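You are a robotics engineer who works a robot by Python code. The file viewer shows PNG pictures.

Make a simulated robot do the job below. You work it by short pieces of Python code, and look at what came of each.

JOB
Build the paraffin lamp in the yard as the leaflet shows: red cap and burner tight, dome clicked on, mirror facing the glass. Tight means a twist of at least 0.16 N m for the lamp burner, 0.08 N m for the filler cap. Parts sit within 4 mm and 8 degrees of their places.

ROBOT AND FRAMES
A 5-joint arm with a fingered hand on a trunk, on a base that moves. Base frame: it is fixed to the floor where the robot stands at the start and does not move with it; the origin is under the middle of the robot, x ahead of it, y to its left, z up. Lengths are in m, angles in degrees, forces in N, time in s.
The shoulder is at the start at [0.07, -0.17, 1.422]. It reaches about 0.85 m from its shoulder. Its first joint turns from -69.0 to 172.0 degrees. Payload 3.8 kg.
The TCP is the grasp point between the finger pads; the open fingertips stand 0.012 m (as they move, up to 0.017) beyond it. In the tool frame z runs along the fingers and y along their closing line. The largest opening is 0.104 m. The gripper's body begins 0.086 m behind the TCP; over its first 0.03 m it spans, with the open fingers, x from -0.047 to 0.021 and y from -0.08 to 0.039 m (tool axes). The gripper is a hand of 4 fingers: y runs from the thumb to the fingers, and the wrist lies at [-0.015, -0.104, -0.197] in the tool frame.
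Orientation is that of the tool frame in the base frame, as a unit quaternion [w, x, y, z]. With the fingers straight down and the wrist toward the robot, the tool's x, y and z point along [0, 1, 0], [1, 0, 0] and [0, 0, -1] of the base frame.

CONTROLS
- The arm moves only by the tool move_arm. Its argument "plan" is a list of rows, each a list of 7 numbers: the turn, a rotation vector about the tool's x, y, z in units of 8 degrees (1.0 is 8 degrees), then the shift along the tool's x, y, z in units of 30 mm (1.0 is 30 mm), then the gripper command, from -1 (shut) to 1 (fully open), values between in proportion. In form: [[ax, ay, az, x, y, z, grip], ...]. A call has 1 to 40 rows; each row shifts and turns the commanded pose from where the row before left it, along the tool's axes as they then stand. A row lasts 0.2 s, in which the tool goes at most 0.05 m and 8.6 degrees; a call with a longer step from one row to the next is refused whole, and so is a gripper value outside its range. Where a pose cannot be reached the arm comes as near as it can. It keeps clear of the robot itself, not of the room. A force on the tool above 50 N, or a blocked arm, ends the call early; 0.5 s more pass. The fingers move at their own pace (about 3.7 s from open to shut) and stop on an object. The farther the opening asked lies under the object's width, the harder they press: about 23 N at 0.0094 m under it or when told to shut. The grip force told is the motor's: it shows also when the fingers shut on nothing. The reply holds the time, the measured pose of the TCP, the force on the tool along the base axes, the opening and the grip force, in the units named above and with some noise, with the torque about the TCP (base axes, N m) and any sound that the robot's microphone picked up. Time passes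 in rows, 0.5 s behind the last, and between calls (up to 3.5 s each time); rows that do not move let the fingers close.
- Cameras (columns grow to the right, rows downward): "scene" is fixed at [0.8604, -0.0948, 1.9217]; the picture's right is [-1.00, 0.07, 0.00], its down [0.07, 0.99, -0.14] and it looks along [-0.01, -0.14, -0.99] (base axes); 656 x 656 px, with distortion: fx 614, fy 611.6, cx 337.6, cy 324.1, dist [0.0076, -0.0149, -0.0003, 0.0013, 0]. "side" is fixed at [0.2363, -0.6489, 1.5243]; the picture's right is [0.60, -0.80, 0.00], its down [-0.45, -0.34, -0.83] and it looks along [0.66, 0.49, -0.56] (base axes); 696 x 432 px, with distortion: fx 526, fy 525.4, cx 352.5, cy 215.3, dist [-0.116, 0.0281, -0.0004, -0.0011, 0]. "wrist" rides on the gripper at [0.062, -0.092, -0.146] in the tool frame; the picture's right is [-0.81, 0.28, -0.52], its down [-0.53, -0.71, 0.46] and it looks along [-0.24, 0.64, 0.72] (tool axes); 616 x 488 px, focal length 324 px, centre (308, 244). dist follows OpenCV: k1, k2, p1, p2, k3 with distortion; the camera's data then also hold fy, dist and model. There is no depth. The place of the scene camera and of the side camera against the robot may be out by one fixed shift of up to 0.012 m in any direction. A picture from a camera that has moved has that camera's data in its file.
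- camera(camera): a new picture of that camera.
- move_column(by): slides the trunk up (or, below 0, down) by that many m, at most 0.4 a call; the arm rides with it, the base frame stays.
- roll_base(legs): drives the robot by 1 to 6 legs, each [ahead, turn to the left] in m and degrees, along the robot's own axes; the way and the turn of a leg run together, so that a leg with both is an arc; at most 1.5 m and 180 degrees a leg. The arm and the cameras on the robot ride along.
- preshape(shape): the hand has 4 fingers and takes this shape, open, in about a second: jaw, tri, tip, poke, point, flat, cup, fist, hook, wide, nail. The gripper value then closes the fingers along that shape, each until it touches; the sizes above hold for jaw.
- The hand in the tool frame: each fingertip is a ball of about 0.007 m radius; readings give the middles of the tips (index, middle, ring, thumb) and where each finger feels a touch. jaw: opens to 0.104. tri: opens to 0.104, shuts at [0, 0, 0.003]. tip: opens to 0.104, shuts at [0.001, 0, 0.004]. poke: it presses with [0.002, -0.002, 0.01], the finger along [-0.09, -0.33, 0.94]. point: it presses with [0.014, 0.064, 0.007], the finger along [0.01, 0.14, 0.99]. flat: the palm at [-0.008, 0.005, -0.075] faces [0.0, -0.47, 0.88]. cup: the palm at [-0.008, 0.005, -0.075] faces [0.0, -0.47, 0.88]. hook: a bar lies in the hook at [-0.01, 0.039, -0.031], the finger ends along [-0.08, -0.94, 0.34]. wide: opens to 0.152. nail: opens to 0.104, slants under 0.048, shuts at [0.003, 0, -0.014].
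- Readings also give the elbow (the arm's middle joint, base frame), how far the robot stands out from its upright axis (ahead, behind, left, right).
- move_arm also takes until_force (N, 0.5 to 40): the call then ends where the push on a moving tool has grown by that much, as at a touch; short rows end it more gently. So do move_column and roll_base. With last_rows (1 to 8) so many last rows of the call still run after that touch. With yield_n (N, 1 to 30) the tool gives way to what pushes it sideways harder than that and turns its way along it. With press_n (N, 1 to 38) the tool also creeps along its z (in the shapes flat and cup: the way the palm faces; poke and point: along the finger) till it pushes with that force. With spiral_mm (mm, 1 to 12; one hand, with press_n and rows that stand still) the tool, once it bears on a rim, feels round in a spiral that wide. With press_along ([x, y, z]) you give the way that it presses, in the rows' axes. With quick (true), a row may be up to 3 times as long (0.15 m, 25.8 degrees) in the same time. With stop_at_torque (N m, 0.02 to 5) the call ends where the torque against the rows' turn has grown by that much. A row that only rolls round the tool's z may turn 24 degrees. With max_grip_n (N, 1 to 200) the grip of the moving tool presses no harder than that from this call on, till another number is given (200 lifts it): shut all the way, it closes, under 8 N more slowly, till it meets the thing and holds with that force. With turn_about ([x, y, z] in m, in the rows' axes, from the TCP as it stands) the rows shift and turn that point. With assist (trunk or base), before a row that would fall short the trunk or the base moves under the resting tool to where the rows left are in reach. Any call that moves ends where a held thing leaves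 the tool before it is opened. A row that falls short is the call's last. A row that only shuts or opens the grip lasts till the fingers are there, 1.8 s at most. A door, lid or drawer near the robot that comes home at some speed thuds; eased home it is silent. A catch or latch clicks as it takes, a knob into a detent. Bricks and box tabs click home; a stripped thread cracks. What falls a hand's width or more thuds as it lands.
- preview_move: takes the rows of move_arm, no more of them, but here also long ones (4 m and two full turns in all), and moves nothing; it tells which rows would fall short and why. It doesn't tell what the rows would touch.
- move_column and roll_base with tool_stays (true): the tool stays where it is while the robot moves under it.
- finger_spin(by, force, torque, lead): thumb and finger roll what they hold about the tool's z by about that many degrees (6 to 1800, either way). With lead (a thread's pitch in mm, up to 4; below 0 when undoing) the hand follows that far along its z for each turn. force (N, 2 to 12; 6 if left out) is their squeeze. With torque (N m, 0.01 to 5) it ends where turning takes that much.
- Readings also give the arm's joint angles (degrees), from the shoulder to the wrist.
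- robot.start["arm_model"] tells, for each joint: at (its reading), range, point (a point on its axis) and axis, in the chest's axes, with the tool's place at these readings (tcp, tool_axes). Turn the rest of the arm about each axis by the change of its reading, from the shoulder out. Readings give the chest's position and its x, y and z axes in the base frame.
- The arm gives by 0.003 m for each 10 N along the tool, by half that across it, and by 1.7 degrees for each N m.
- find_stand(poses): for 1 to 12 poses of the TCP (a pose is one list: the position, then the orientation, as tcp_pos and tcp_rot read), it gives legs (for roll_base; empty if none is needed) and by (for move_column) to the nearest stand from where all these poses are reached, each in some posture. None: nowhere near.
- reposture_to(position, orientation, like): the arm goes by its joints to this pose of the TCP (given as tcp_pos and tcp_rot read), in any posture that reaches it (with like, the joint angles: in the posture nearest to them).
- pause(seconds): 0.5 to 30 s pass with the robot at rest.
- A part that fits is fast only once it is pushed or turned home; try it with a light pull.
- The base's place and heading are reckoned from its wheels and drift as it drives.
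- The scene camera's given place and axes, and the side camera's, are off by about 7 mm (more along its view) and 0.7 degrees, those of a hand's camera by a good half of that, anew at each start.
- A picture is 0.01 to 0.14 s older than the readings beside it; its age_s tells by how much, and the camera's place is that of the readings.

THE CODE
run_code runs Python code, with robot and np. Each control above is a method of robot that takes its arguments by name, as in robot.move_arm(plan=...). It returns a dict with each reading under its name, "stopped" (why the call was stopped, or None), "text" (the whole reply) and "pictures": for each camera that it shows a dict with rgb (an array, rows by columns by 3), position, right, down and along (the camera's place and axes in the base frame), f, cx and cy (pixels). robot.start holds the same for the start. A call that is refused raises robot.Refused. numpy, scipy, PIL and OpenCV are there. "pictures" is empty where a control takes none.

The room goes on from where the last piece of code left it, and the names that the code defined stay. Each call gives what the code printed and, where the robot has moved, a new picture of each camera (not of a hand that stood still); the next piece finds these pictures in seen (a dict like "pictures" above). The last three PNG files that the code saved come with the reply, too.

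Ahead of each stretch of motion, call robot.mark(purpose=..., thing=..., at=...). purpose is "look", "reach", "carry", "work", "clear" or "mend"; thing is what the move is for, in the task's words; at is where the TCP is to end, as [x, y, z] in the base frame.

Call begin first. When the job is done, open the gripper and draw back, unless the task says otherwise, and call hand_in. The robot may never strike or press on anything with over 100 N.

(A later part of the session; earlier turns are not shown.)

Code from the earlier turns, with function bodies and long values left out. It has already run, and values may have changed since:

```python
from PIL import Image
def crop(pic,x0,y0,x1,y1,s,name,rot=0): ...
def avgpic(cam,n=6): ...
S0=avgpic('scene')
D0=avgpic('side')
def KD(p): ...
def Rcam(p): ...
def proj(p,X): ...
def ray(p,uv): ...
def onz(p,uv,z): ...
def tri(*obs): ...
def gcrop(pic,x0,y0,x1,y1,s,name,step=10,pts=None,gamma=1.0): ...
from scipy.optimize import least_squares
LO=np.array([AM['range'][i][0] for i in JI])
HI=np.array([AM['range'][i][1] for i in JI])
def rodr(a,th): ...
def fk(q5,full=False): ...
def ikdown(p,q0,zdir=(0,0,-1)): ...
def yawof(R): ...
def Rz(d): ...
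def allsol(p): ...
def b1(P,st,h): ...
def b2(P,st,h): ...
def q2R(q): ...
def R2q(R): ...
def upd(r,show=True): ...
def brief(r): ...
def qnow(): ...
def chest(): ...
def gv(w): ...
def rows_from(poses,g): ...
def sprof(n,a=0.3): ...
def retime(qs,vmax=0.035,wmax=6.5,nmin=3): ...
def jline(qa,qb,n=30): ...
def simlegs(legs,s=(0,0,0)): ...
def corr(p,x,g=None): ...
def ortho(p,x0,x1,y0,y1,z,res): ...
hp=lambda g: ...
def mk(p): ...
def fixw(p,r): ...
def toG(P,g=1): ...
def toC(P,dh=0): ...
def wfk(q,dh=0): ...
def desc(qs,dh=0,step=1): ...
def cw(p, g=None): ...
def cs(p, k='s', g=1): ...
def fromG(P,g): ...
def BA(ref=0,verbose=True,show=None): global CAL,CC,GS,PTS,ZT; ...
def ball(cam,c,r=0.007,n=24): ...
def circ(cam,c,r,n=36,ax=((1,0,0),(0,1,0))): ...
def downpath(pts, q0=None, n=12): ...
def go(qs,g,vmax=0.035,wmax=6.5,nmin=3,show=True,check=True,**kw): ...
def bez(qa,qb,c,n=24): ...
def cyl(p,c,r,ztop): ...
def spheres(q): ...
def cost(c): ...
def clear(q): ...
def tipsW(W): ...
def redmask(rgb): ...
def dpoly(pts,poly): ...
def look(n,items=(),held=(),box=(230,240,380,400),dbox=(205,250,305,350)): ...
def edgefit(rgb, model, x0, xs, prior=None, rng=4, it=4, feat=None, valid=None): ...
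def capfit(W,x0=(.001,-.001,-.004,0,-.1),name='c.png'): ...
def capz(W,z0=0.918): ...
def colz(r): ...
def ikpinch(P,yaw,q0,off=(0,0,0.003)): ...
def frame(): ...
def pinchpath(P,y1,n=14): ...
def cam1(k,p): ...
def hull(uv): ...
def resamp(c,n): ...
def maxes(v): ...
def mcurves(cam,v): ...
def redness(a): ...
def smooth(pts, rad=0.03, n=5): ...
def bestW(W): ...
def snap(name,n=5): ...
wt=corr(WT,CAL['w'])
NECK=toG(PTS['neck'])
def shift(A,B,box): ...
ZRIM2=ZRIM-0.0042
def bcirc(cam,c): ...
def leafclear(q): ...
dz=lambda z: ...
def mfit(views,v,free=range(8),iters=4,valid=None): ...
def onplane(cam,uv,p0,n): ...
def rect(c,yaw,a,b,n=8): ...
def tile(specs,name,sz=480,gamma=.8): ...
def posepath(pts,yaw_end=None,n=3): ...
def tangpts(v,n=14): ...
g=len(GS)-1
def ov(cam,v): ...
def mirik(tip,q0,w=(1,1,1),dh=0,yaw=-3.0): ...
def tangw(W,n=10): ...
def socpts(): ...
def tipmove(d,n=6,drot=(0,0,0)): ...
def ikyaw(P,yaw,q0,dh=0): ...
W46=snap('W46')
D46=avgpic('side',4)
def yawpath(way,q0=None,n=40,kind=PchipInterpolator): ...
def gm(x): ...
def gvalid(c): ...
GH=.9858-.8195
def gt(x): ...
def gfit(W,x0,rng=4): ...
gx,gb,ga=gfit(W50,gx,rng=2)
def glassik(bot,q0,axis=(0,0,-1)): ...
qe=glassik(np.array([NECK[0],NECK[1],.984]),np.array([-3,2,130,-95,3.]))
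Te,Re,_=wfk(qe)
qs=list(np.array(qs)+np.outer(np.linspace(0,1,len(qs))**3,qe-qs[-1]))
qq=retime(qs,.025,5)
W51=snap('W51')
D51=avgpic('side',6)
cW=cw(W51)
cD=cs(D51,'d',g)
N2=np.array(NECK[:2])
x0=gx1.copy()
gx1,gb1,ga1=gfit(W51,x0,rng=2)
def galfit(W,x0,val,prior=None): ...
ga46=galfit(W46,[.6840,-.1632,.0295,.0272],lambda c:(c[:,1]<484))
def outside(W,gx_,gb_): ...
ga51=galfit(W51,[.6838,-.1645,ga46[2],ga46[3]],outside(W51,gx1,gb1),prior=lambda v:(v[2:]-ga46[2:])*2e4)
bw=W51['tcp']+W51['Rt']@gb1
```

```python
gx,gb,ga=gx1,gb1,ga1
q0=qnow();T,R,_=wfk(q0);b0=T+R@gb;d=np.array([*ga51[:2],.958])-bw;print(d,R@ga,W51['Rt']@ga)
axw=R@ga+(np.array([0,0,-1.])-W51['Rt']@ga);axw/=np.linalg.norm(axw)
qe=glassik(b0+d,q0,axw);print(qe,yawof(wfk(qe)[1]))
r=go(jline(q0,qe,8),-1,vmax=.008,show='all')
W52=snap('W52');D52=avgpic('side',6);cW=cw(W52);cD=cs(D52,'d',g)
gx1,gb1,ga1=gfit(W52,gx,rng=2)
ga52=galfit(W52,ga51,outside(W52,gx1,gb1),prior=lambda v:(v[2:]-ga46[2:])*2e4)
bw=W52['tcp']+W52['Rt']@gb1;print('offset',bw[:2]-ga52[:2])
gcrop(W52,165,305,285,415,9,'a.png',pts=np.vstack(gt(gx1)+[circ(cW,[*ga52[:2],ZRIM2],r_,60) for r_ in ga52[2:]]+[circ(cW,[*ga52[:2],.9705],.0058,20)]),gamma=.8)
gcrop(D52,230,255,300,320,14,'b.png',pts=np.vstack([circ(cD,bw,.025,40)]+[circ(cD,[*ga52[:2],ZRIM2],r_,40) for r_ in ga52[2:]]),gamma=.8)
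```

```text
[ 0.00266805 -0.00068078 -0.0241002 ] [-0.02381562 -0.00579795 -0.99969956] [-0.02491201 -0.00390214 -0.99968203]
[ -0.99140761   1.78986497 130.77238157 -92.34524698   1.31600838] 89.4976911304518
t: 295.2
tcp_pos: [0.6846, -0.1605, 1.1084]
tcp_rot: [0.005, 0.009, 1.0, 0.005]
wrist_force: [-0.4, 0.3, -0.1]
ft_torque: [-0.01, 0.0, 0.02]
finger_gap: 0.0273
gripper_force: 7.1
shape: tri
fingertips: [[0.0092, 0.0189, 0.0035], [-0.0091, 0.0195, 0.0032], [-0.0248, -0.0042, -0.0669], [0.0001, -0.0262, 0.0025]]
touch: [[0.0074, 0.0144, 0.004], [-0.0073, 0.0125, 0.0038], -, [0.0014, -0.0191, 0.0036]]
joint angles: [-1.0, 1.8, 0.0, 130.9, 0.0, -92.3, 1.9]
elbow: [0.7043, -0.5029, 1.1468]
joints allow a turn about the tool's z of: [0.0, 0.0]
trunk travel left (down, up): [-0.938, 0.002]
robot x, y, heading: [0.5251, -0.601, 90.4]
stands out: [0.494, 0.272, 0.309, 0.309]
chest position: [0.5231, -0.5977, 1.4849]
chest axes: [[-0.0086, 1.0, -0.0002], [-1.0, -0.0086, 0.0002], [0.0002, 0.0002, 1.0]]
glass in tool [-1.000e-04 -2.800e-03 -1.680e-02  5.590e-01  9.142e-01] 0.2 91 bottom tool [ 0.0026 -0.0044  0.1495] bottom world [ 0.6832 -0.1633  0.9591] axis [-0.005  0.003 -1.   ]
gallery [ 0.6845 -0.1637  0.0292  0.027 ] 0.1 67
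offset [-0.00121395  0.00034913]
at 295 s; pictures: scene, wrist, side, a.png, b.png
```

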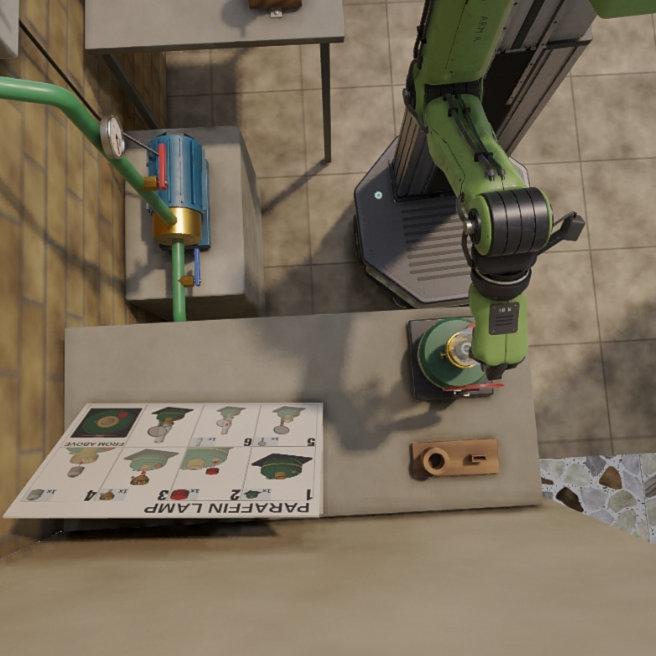

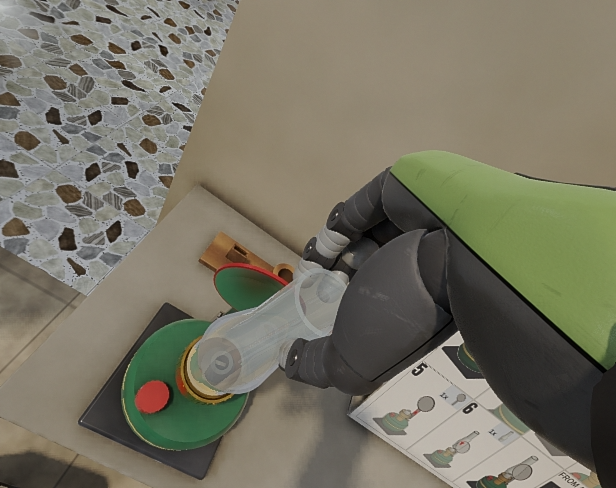

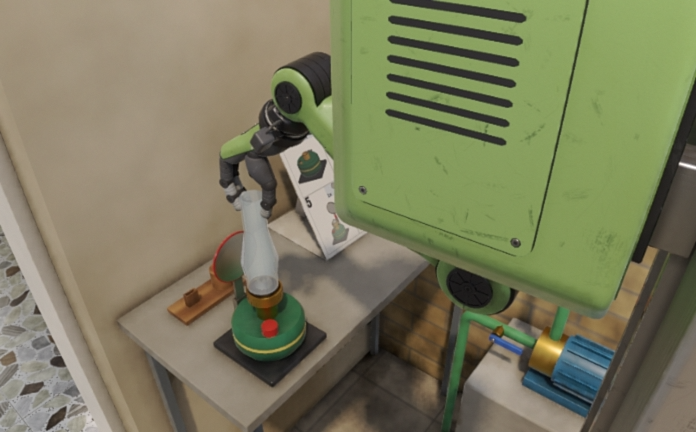

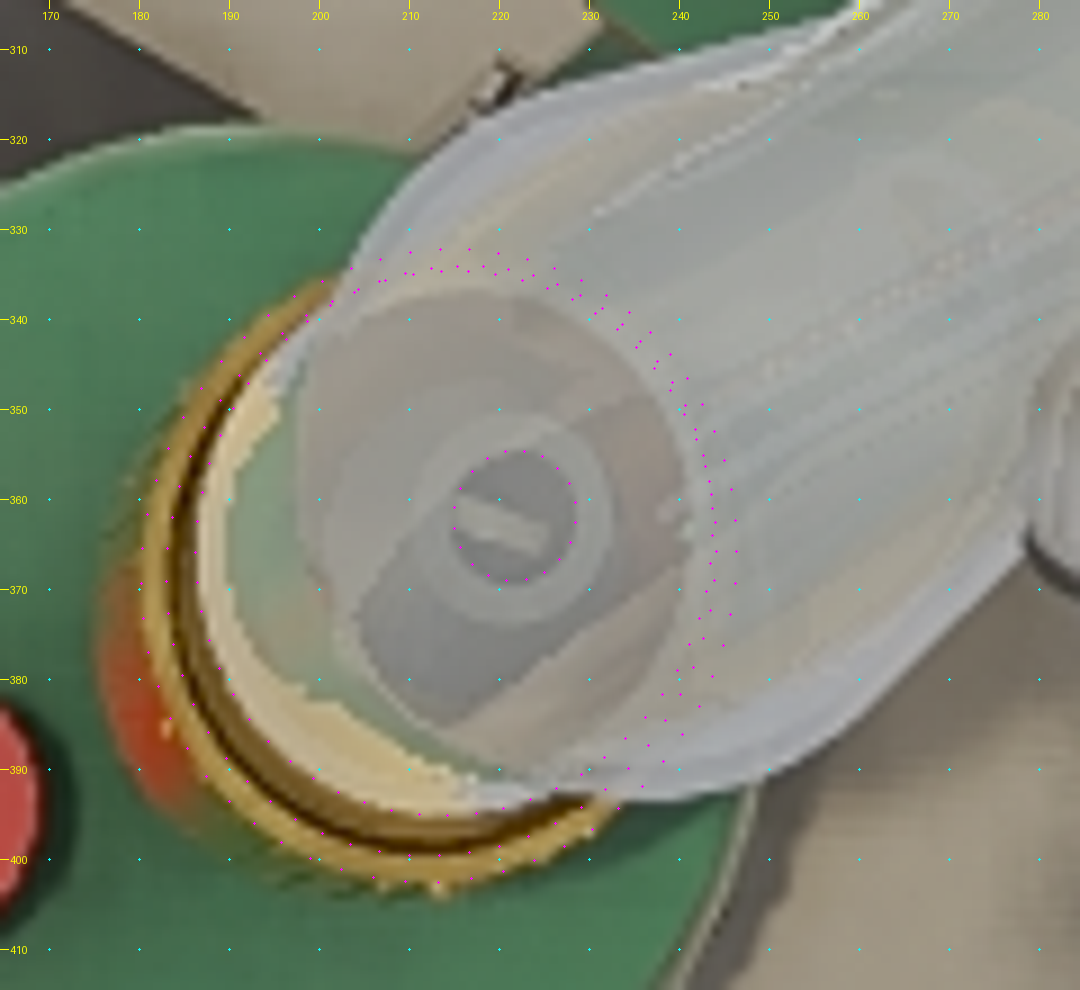

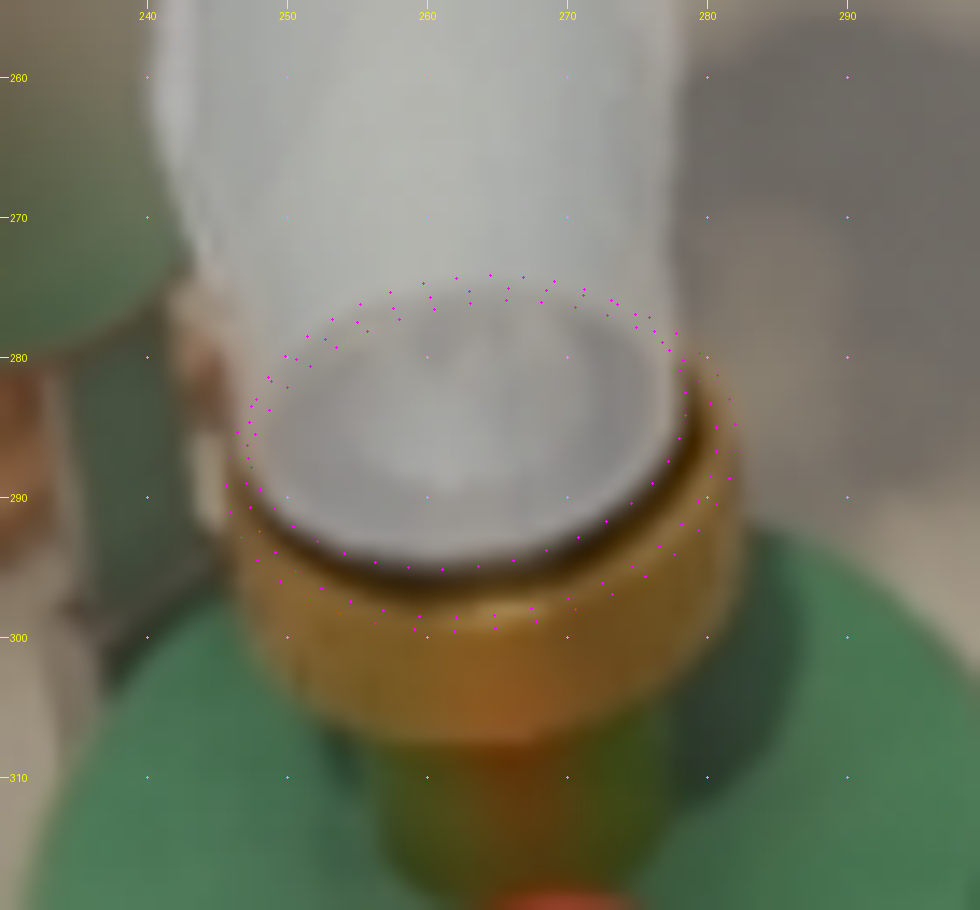

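```python
r=upd(robot.move_column(by=-0.027,until_force=2.5),'all')
W53=snap('W53');D53=avgpic('side',6);cW=cw(W53);cD=cs(D53,'d',g)
gx1,gb1,ga1=gfit(W53,gx1,rng=2)
bw=W53['tcp']+W53['Rt']@gb1
gcrop(W53,165,240,365,415,5.5,'a.png',pts=np.vstack(gt(gx1)),gamma=.8)
gcrop(D53,205,175,315,325,7,'b.png',pts=np.vstack([circ(cD,W53['tcp']+W53['Rt']@gx1[:3],.018,30)]),gamma=.8)
```

```text
t: 297.4
tcp_pos: [0.6834, -0.1596, 1.0855]
tcp_rot: [0.005, 0.009, 1.0, 0.005]
wrist_force: [-0.2, 0.2, 1.0]
ft_torque: [0.0, -0.01, 0.0]
finger_gap: 0.0273
gripper_force: 7.0
shape: tri
fingertips: [[0.0092, 0.0189, 0.0035], [-0.0091, 0.0195, 0.0032], [-0.0248, -0.0042, -0.0669], [-0.0002, -0.0257, 0.0024]]
touch: [[0.0087, 0.0139, 0.0039], [-0.0059, 0.013, 0.0041], -, [0.0013, -0.0196, 0.0028]]
joint angles: [-0.9, 1.8, 0.0, 130.8, 0.0, -92.4, 1.9]
elbow: [0.7032, -0.5017, 1.1242]
trunk travel left (down, up): [-0.916, 0.024]
robot x, y, heading: [0.5251, -0.601, 90.4]
stands out: [0.494, 0.272, 0.309, 0.309]
chest position: [0.5217, -0.5986, 1.4633]
chest axes: [[-0.0086, 1.0, -0.0001], [-1.0, -0.0086, 0.0001], [0.0001, 0.0001, 1.0]]
stopped: the force on the tool changed by as much as was asked; the commanded pose is now the measured one
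glass in tool [-2.000e-04 -2.500e-03 -1.670e-02  5.945e-01  6.380e-01] 0.18 86 bottom tool [ 0.0016 -0.0042  0.1495] bottom world [ 0.6837 -0.1627  0.9365] axis [ 0.001  0.003 -1.   ]
at 297 s; pictures: scene, wrist, side, a.png, b.png
```

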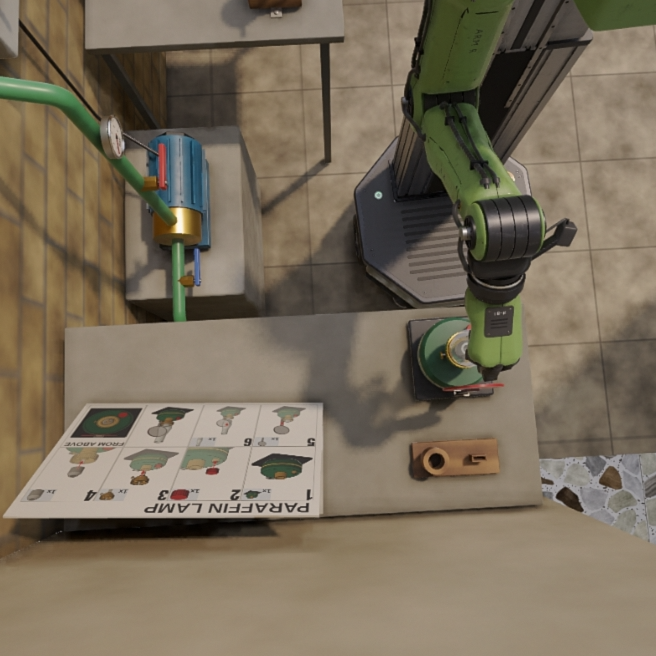

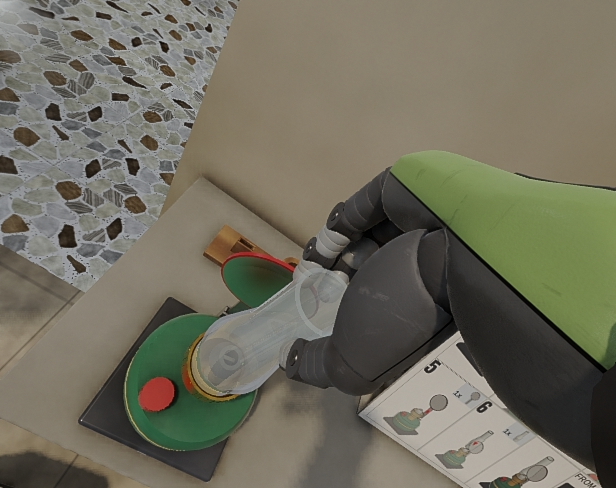

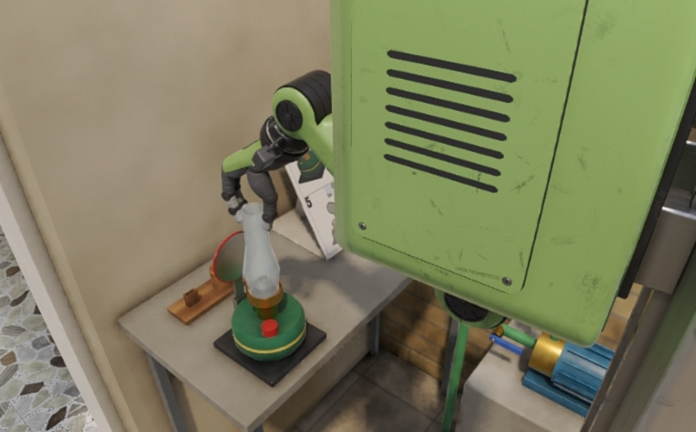

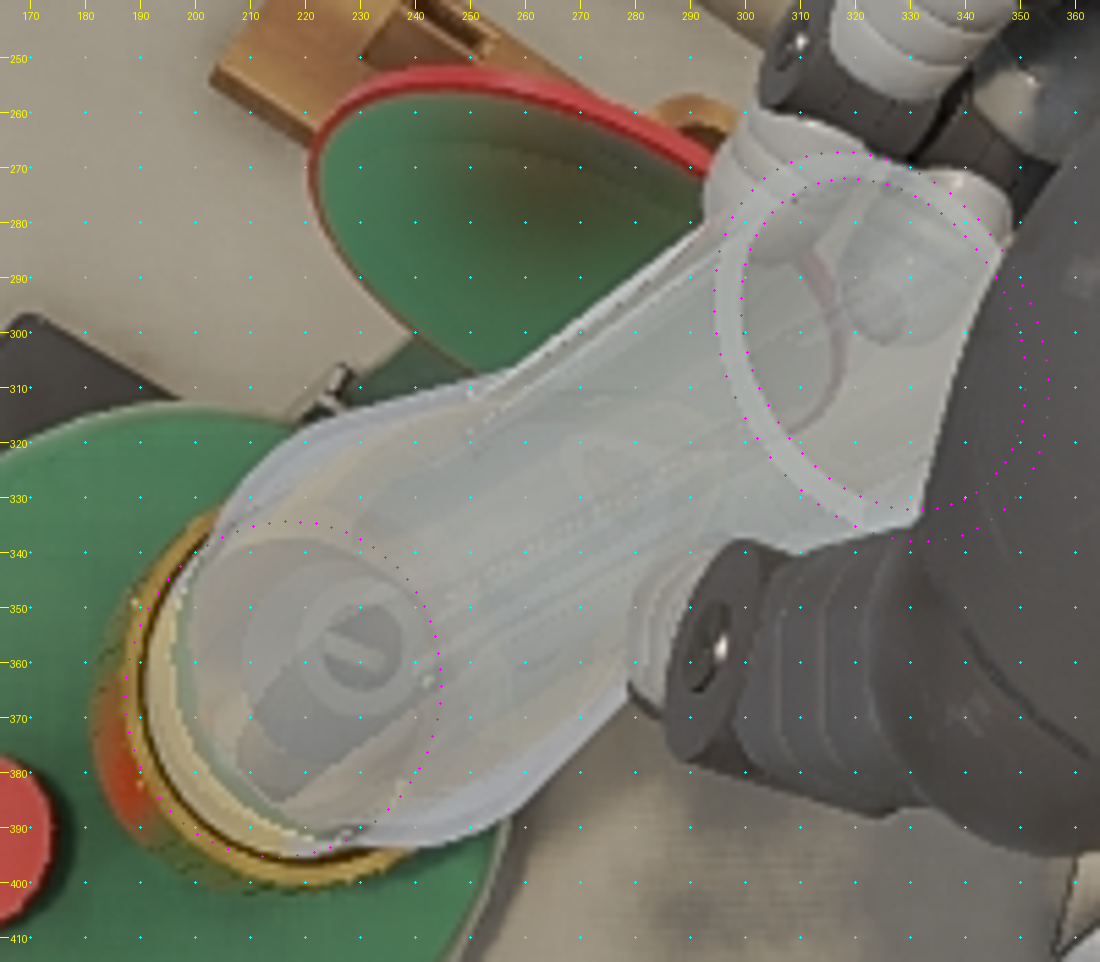

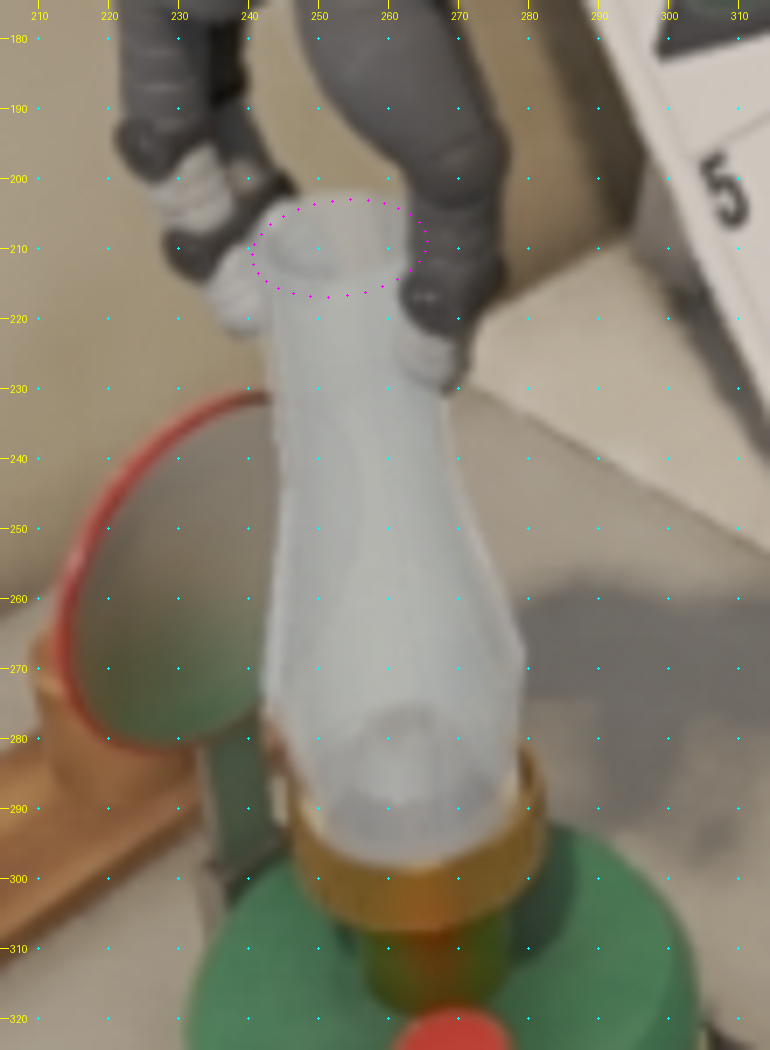

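```python
T=wfk(qnow())[0]
qs=yawpath([(T[0],T[1]-.001,1.115,89.5),(T[0]+.012,T[1]-.001,1.14,86),(.75,-.158,1.15,70),(.83,-.16,1.145,54)],n=30)
desc(qs,step=4);print(HI,LO)
assert all(q[2]<HI[2]-1 and q[3]>LO[3]+.5 for q in qs)
robot.mark(purpose="clear",thing="glass",at=[0.83,-0.16,1.145])
r=upd(robot.move_arm(plan=[[0,0,0,0,0,0,gv(.062)]]),'all')
r=go(qs,1,vmax=.02,show='all')
W54=snap('W54');D54=avgpic('side',6);S54=avgpic('scene',6);cW=cw(W54);cD=cs(D54,'d',g);cS=cs(S54,'s',g)
top=[*N2,.9367+GH]
gcrop(D54,195,185,335,390,5,'b.png',pts=circ(cD,top,.018,30),gamma=.8)
gcrop(S54,400,300,530,410,8,'c.png',pts=circ(cS,top,.018,30))
```

```text
[ 0.684 -0.16   1.086] yaw 89.0 z [ 0.01  0.01 -1.  ] q [ -1.   2. 131. -92.   2.] elb [ 0.7  -0.5   1.12] wr [ 0.69 -0.27  1.28] cam [ 0.62 -0.25  1.23]
[ 0.684 -0.161  1.113] yaw 89.5 z [ 0.02  0.   -1.  ] q [  3.   2. 134. -99.   1.] elb [ 0.7  -0.48  1.13] wr [ 0.69 -0.27  1.31] cam [ 0.62 -0.25  1.26]
[ 0.694 -0.161  1.138] yaw 86.6 z [ 0.02  0.   -1.  ] q [   6.    4.  136. -106.    4.] elb [ 0.71 -0.46  1.13] wr [ 0.7  -0.27  1.34] cam [ 0.62 -0.25  1.28]
[ 0.715 -0.16   1.146] yaw 80.1 z [ 0.01  0.   -1.  ] q [   7.    8.  137. -108.   12.] elb [ 0.74 -0.46  1.13] wr [ 0.71 -0.27  1.34] cam [ 0.64 -0.24  1.29]
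[ 0.744 -0.158  1.15 ] yaw 71.5 z [ 0.01  0.   -1.  ] q [   8.   13.  136. -109.   21.] elb [ 0.77 -0.45  1.14] wr [ 0.72 -0.26  1.35] cam [ 0.66 -0.23  1.3 ]
[ 0.77  -0.158  1.15 ] yaw 65.2 z [ 0.02  0.   -1.  ] q [   8.   17.  135. -110.   28.] elb [ 0.79 -0.45  1.15] wr [ 0.74 -0.26  1.35] cam [ 0.67 -0.22  1.29]
[ 0.797 -0.158  1.149] yaw 59.7 z [ 0.04  0.   -1.  ] q [   7.   22.  134. -110.   34.] elb [ 0.82 -0.46  1.15] wr [ 0.75 -0.26  1.34] cam [ 0.69 -0.21  1.29]
[ 0.823 -0.16   1.146] yaw 55.0 z [ 0.06  0.   -1.  ] q [   6.   26.  133. -109.   39.] elb [ 0.84 -0.46  1.16] wr [ 0.76 -0.25  1.34] cam [ 0.71 -0.2   1.29]
[170. 147. 144. 115. 172.] [ -66.  -23.    2. -115. -172.]
t: 298.8
tcp_pos: [0.6834, -0.1596, 1.0853]
tcp_rot: [0.005, 0.009, 1.0, 0.005]
wrist_force: [-0.1, -0.4, 0.2]
mean force: [-0.07, 0.35, 0.36]
ft_torque: [-0.01, 0.01, 0.0]
finger_gap: 0.0618
gripper_force: 0.2
shape: tri
fingertips: [[0.0089, 0.0382, 0.0041], [-0.0086, 0.0387, 0.0045], [-0.0253, -0.0072, -0.0563], [-0.0001, -0.0383, 0.0026]]
joint angles: [-0.9, 1.8, 0.0, 130.8, 0.0, -92.3, 1.9]
elbow: [0.7032, -0.5017, 1.1242]
joints allow a turn about the tool's z of: [0.0, 0.0]
trunk travel left (down, up): [-0.916, 0.024]
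robot x, y, heading: [0.5251, -0.601, 90.4]
stands out: [0.507, 0.272, 0.309, 0.309]
chest position: [0.5218, -0.5987, 1.4632]
chest axes: [[-0.0087, 1.0, 0.0], [-1.0, -0.0087, 0.0001], [0.0001, 0.0, 1.0]]
t: 301.8
tcp_pos: [0.831, -0.1602, 1.1458]
tcp_rot: [0.033, 0.31, 0.95, 0.012]
wrist_force: [0.1, 0.3, 0.2]
ft_torque: [0.01, 0.01, 0.01]
finger_gap: 0.097
gripper_force: 0.1
shape: tri
fingertips: [[0.0082, 0.0571, 0.003], [-0.0094, 0.0592, 0.0037], [-0.0253, -0.0072, -0.0563], [-0.0007, -0.0602, 0.0005]]
joint angles: [5.8, 27.0, 0.0, 132.3, 0.0, -108.5, 40.1]
elbow: [0.8453, -0.4637, 1.1626]
joints allow a turn about the tool's z of: [0.0, 0.0]
trunk travel left (down, up): [-0.916, 0.024]
robot x, y, heading: [0.5251, -0.601, 90.4]
stands out: [0.499, 0.272, 0.309, 0.394]
chest position: [0.5218, -0.5986, 1.4633]
chest axes: [[-0.0087, 1.0, -0.0001], [-1.0, -0.0087, 0.0001], [0.0001, 0.0001, 1.0]]
at 304 s; pictures: scene, wrist, side, b.png, c.png
```

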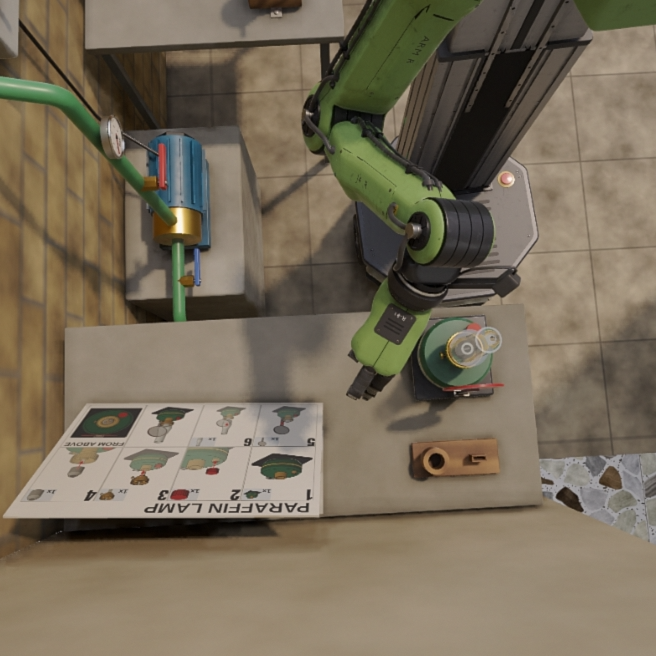

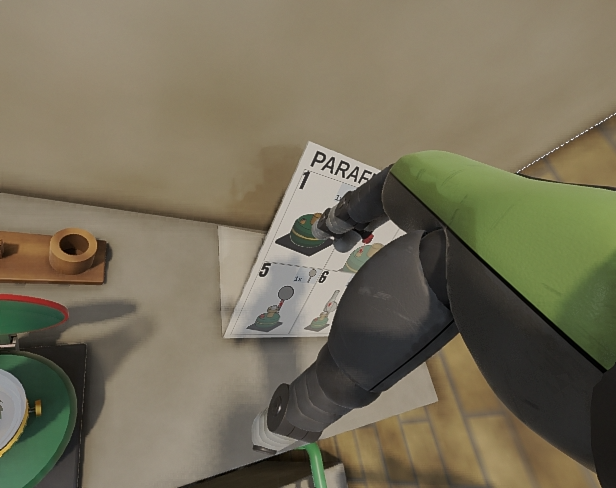

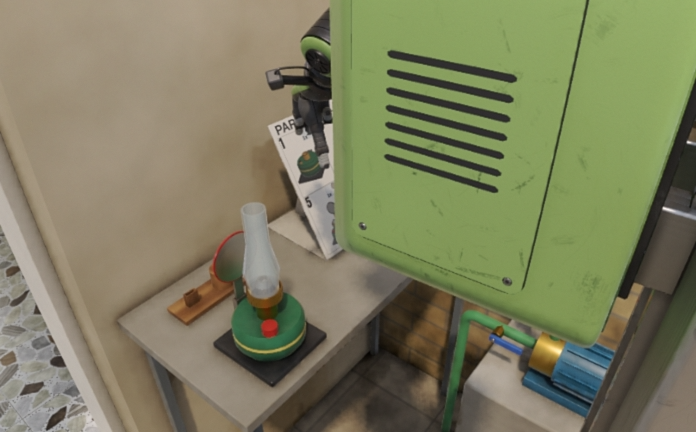

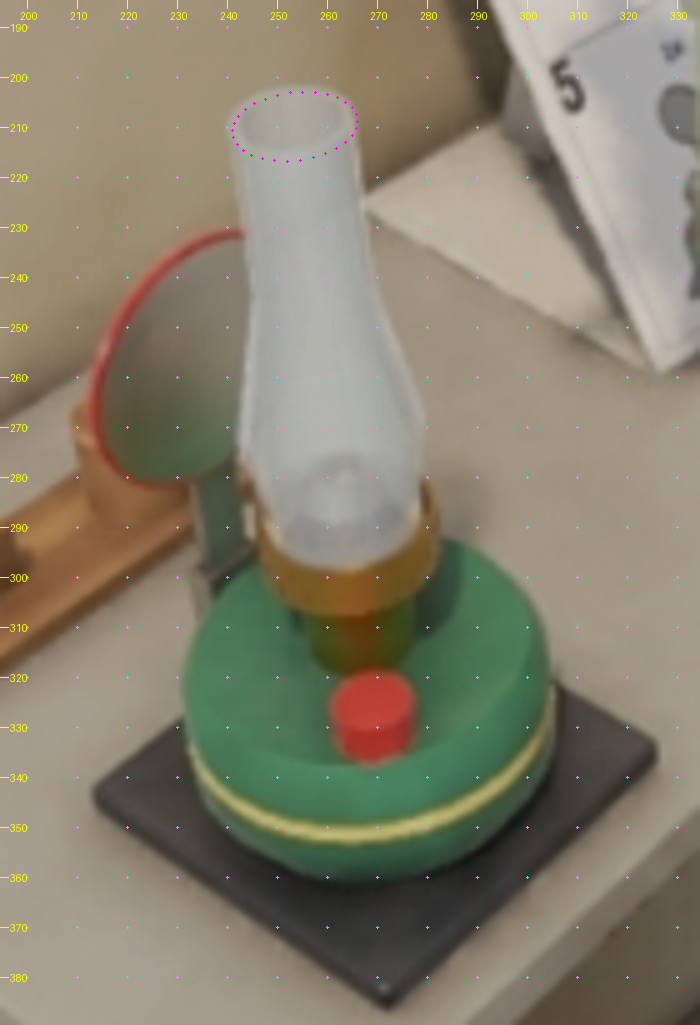

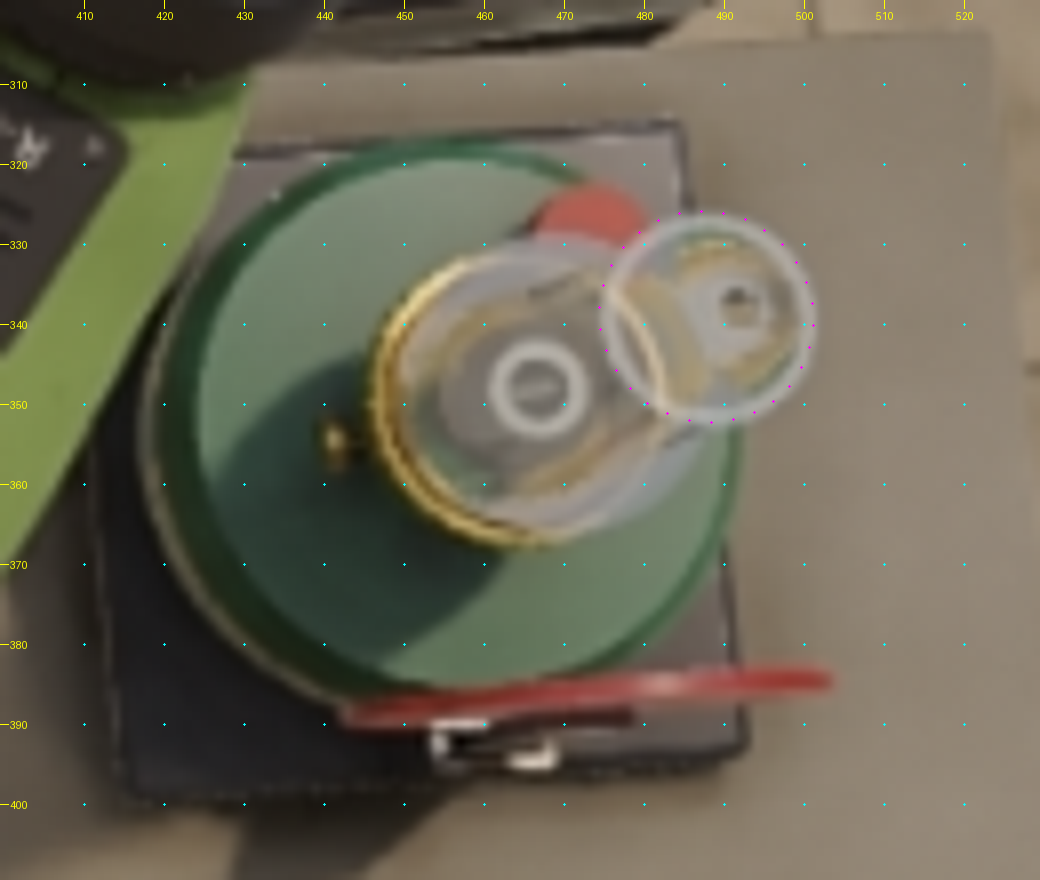

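```python
for n_,b in dict(leaflet=(60,480,300,522),holder=(440,465,505,482),plate=(408,385,440,405),pump=(150,135,215,290)).items(): print(n_,shift(S0,S54,b))
print('plate side',shift(D0,D54,(215,345,320,390)),'mirror since release',shift(D46,D54,(208,232,238,284)))
Image.fromarray(np.hstack([S0['rgb'],S54['rgb']])).save('a.png')
```

```text
leaflet (0.1, 0.0, 0.999)
holder (4.0, -0.2, 0.651)
plate (-0.4, -0.5, 0.924)
pump (0.0, 0.0, 0.994)
plate side (-0.4, 0.1, 0.657) mirror since release (0.0, 0.0, 0.992)
at 304 s; pictures: a.png
```

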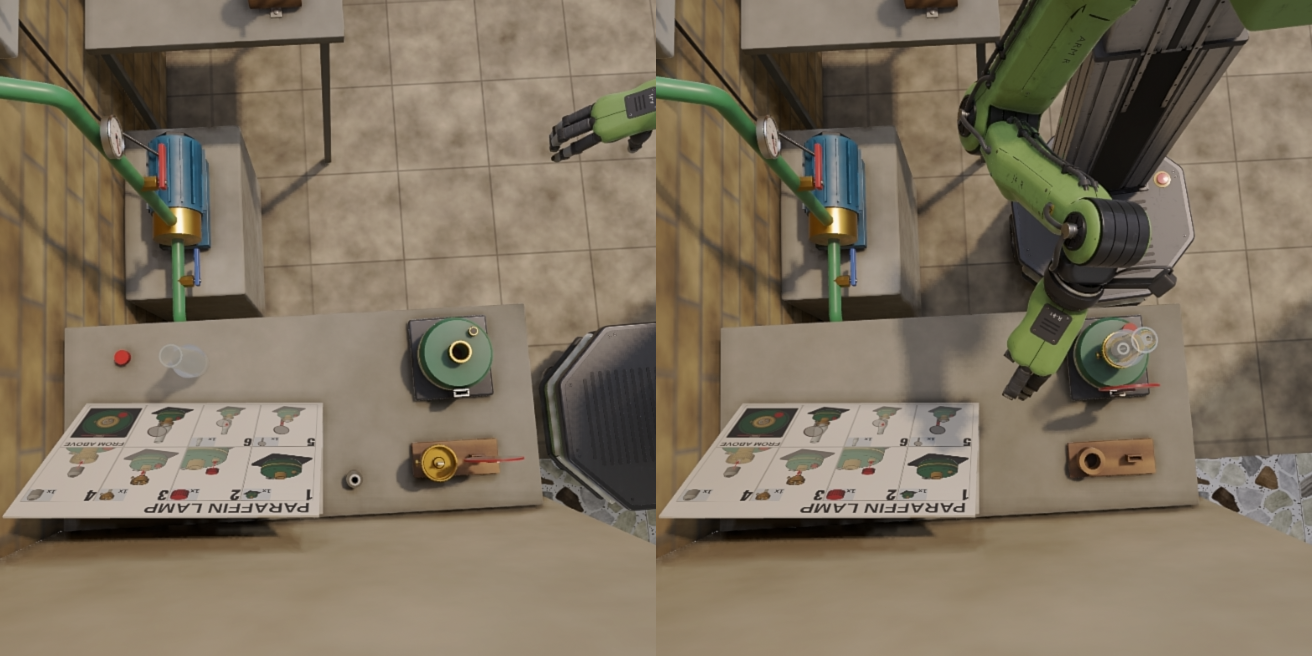

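Request:
hand_in()

```text
Handed in.
```

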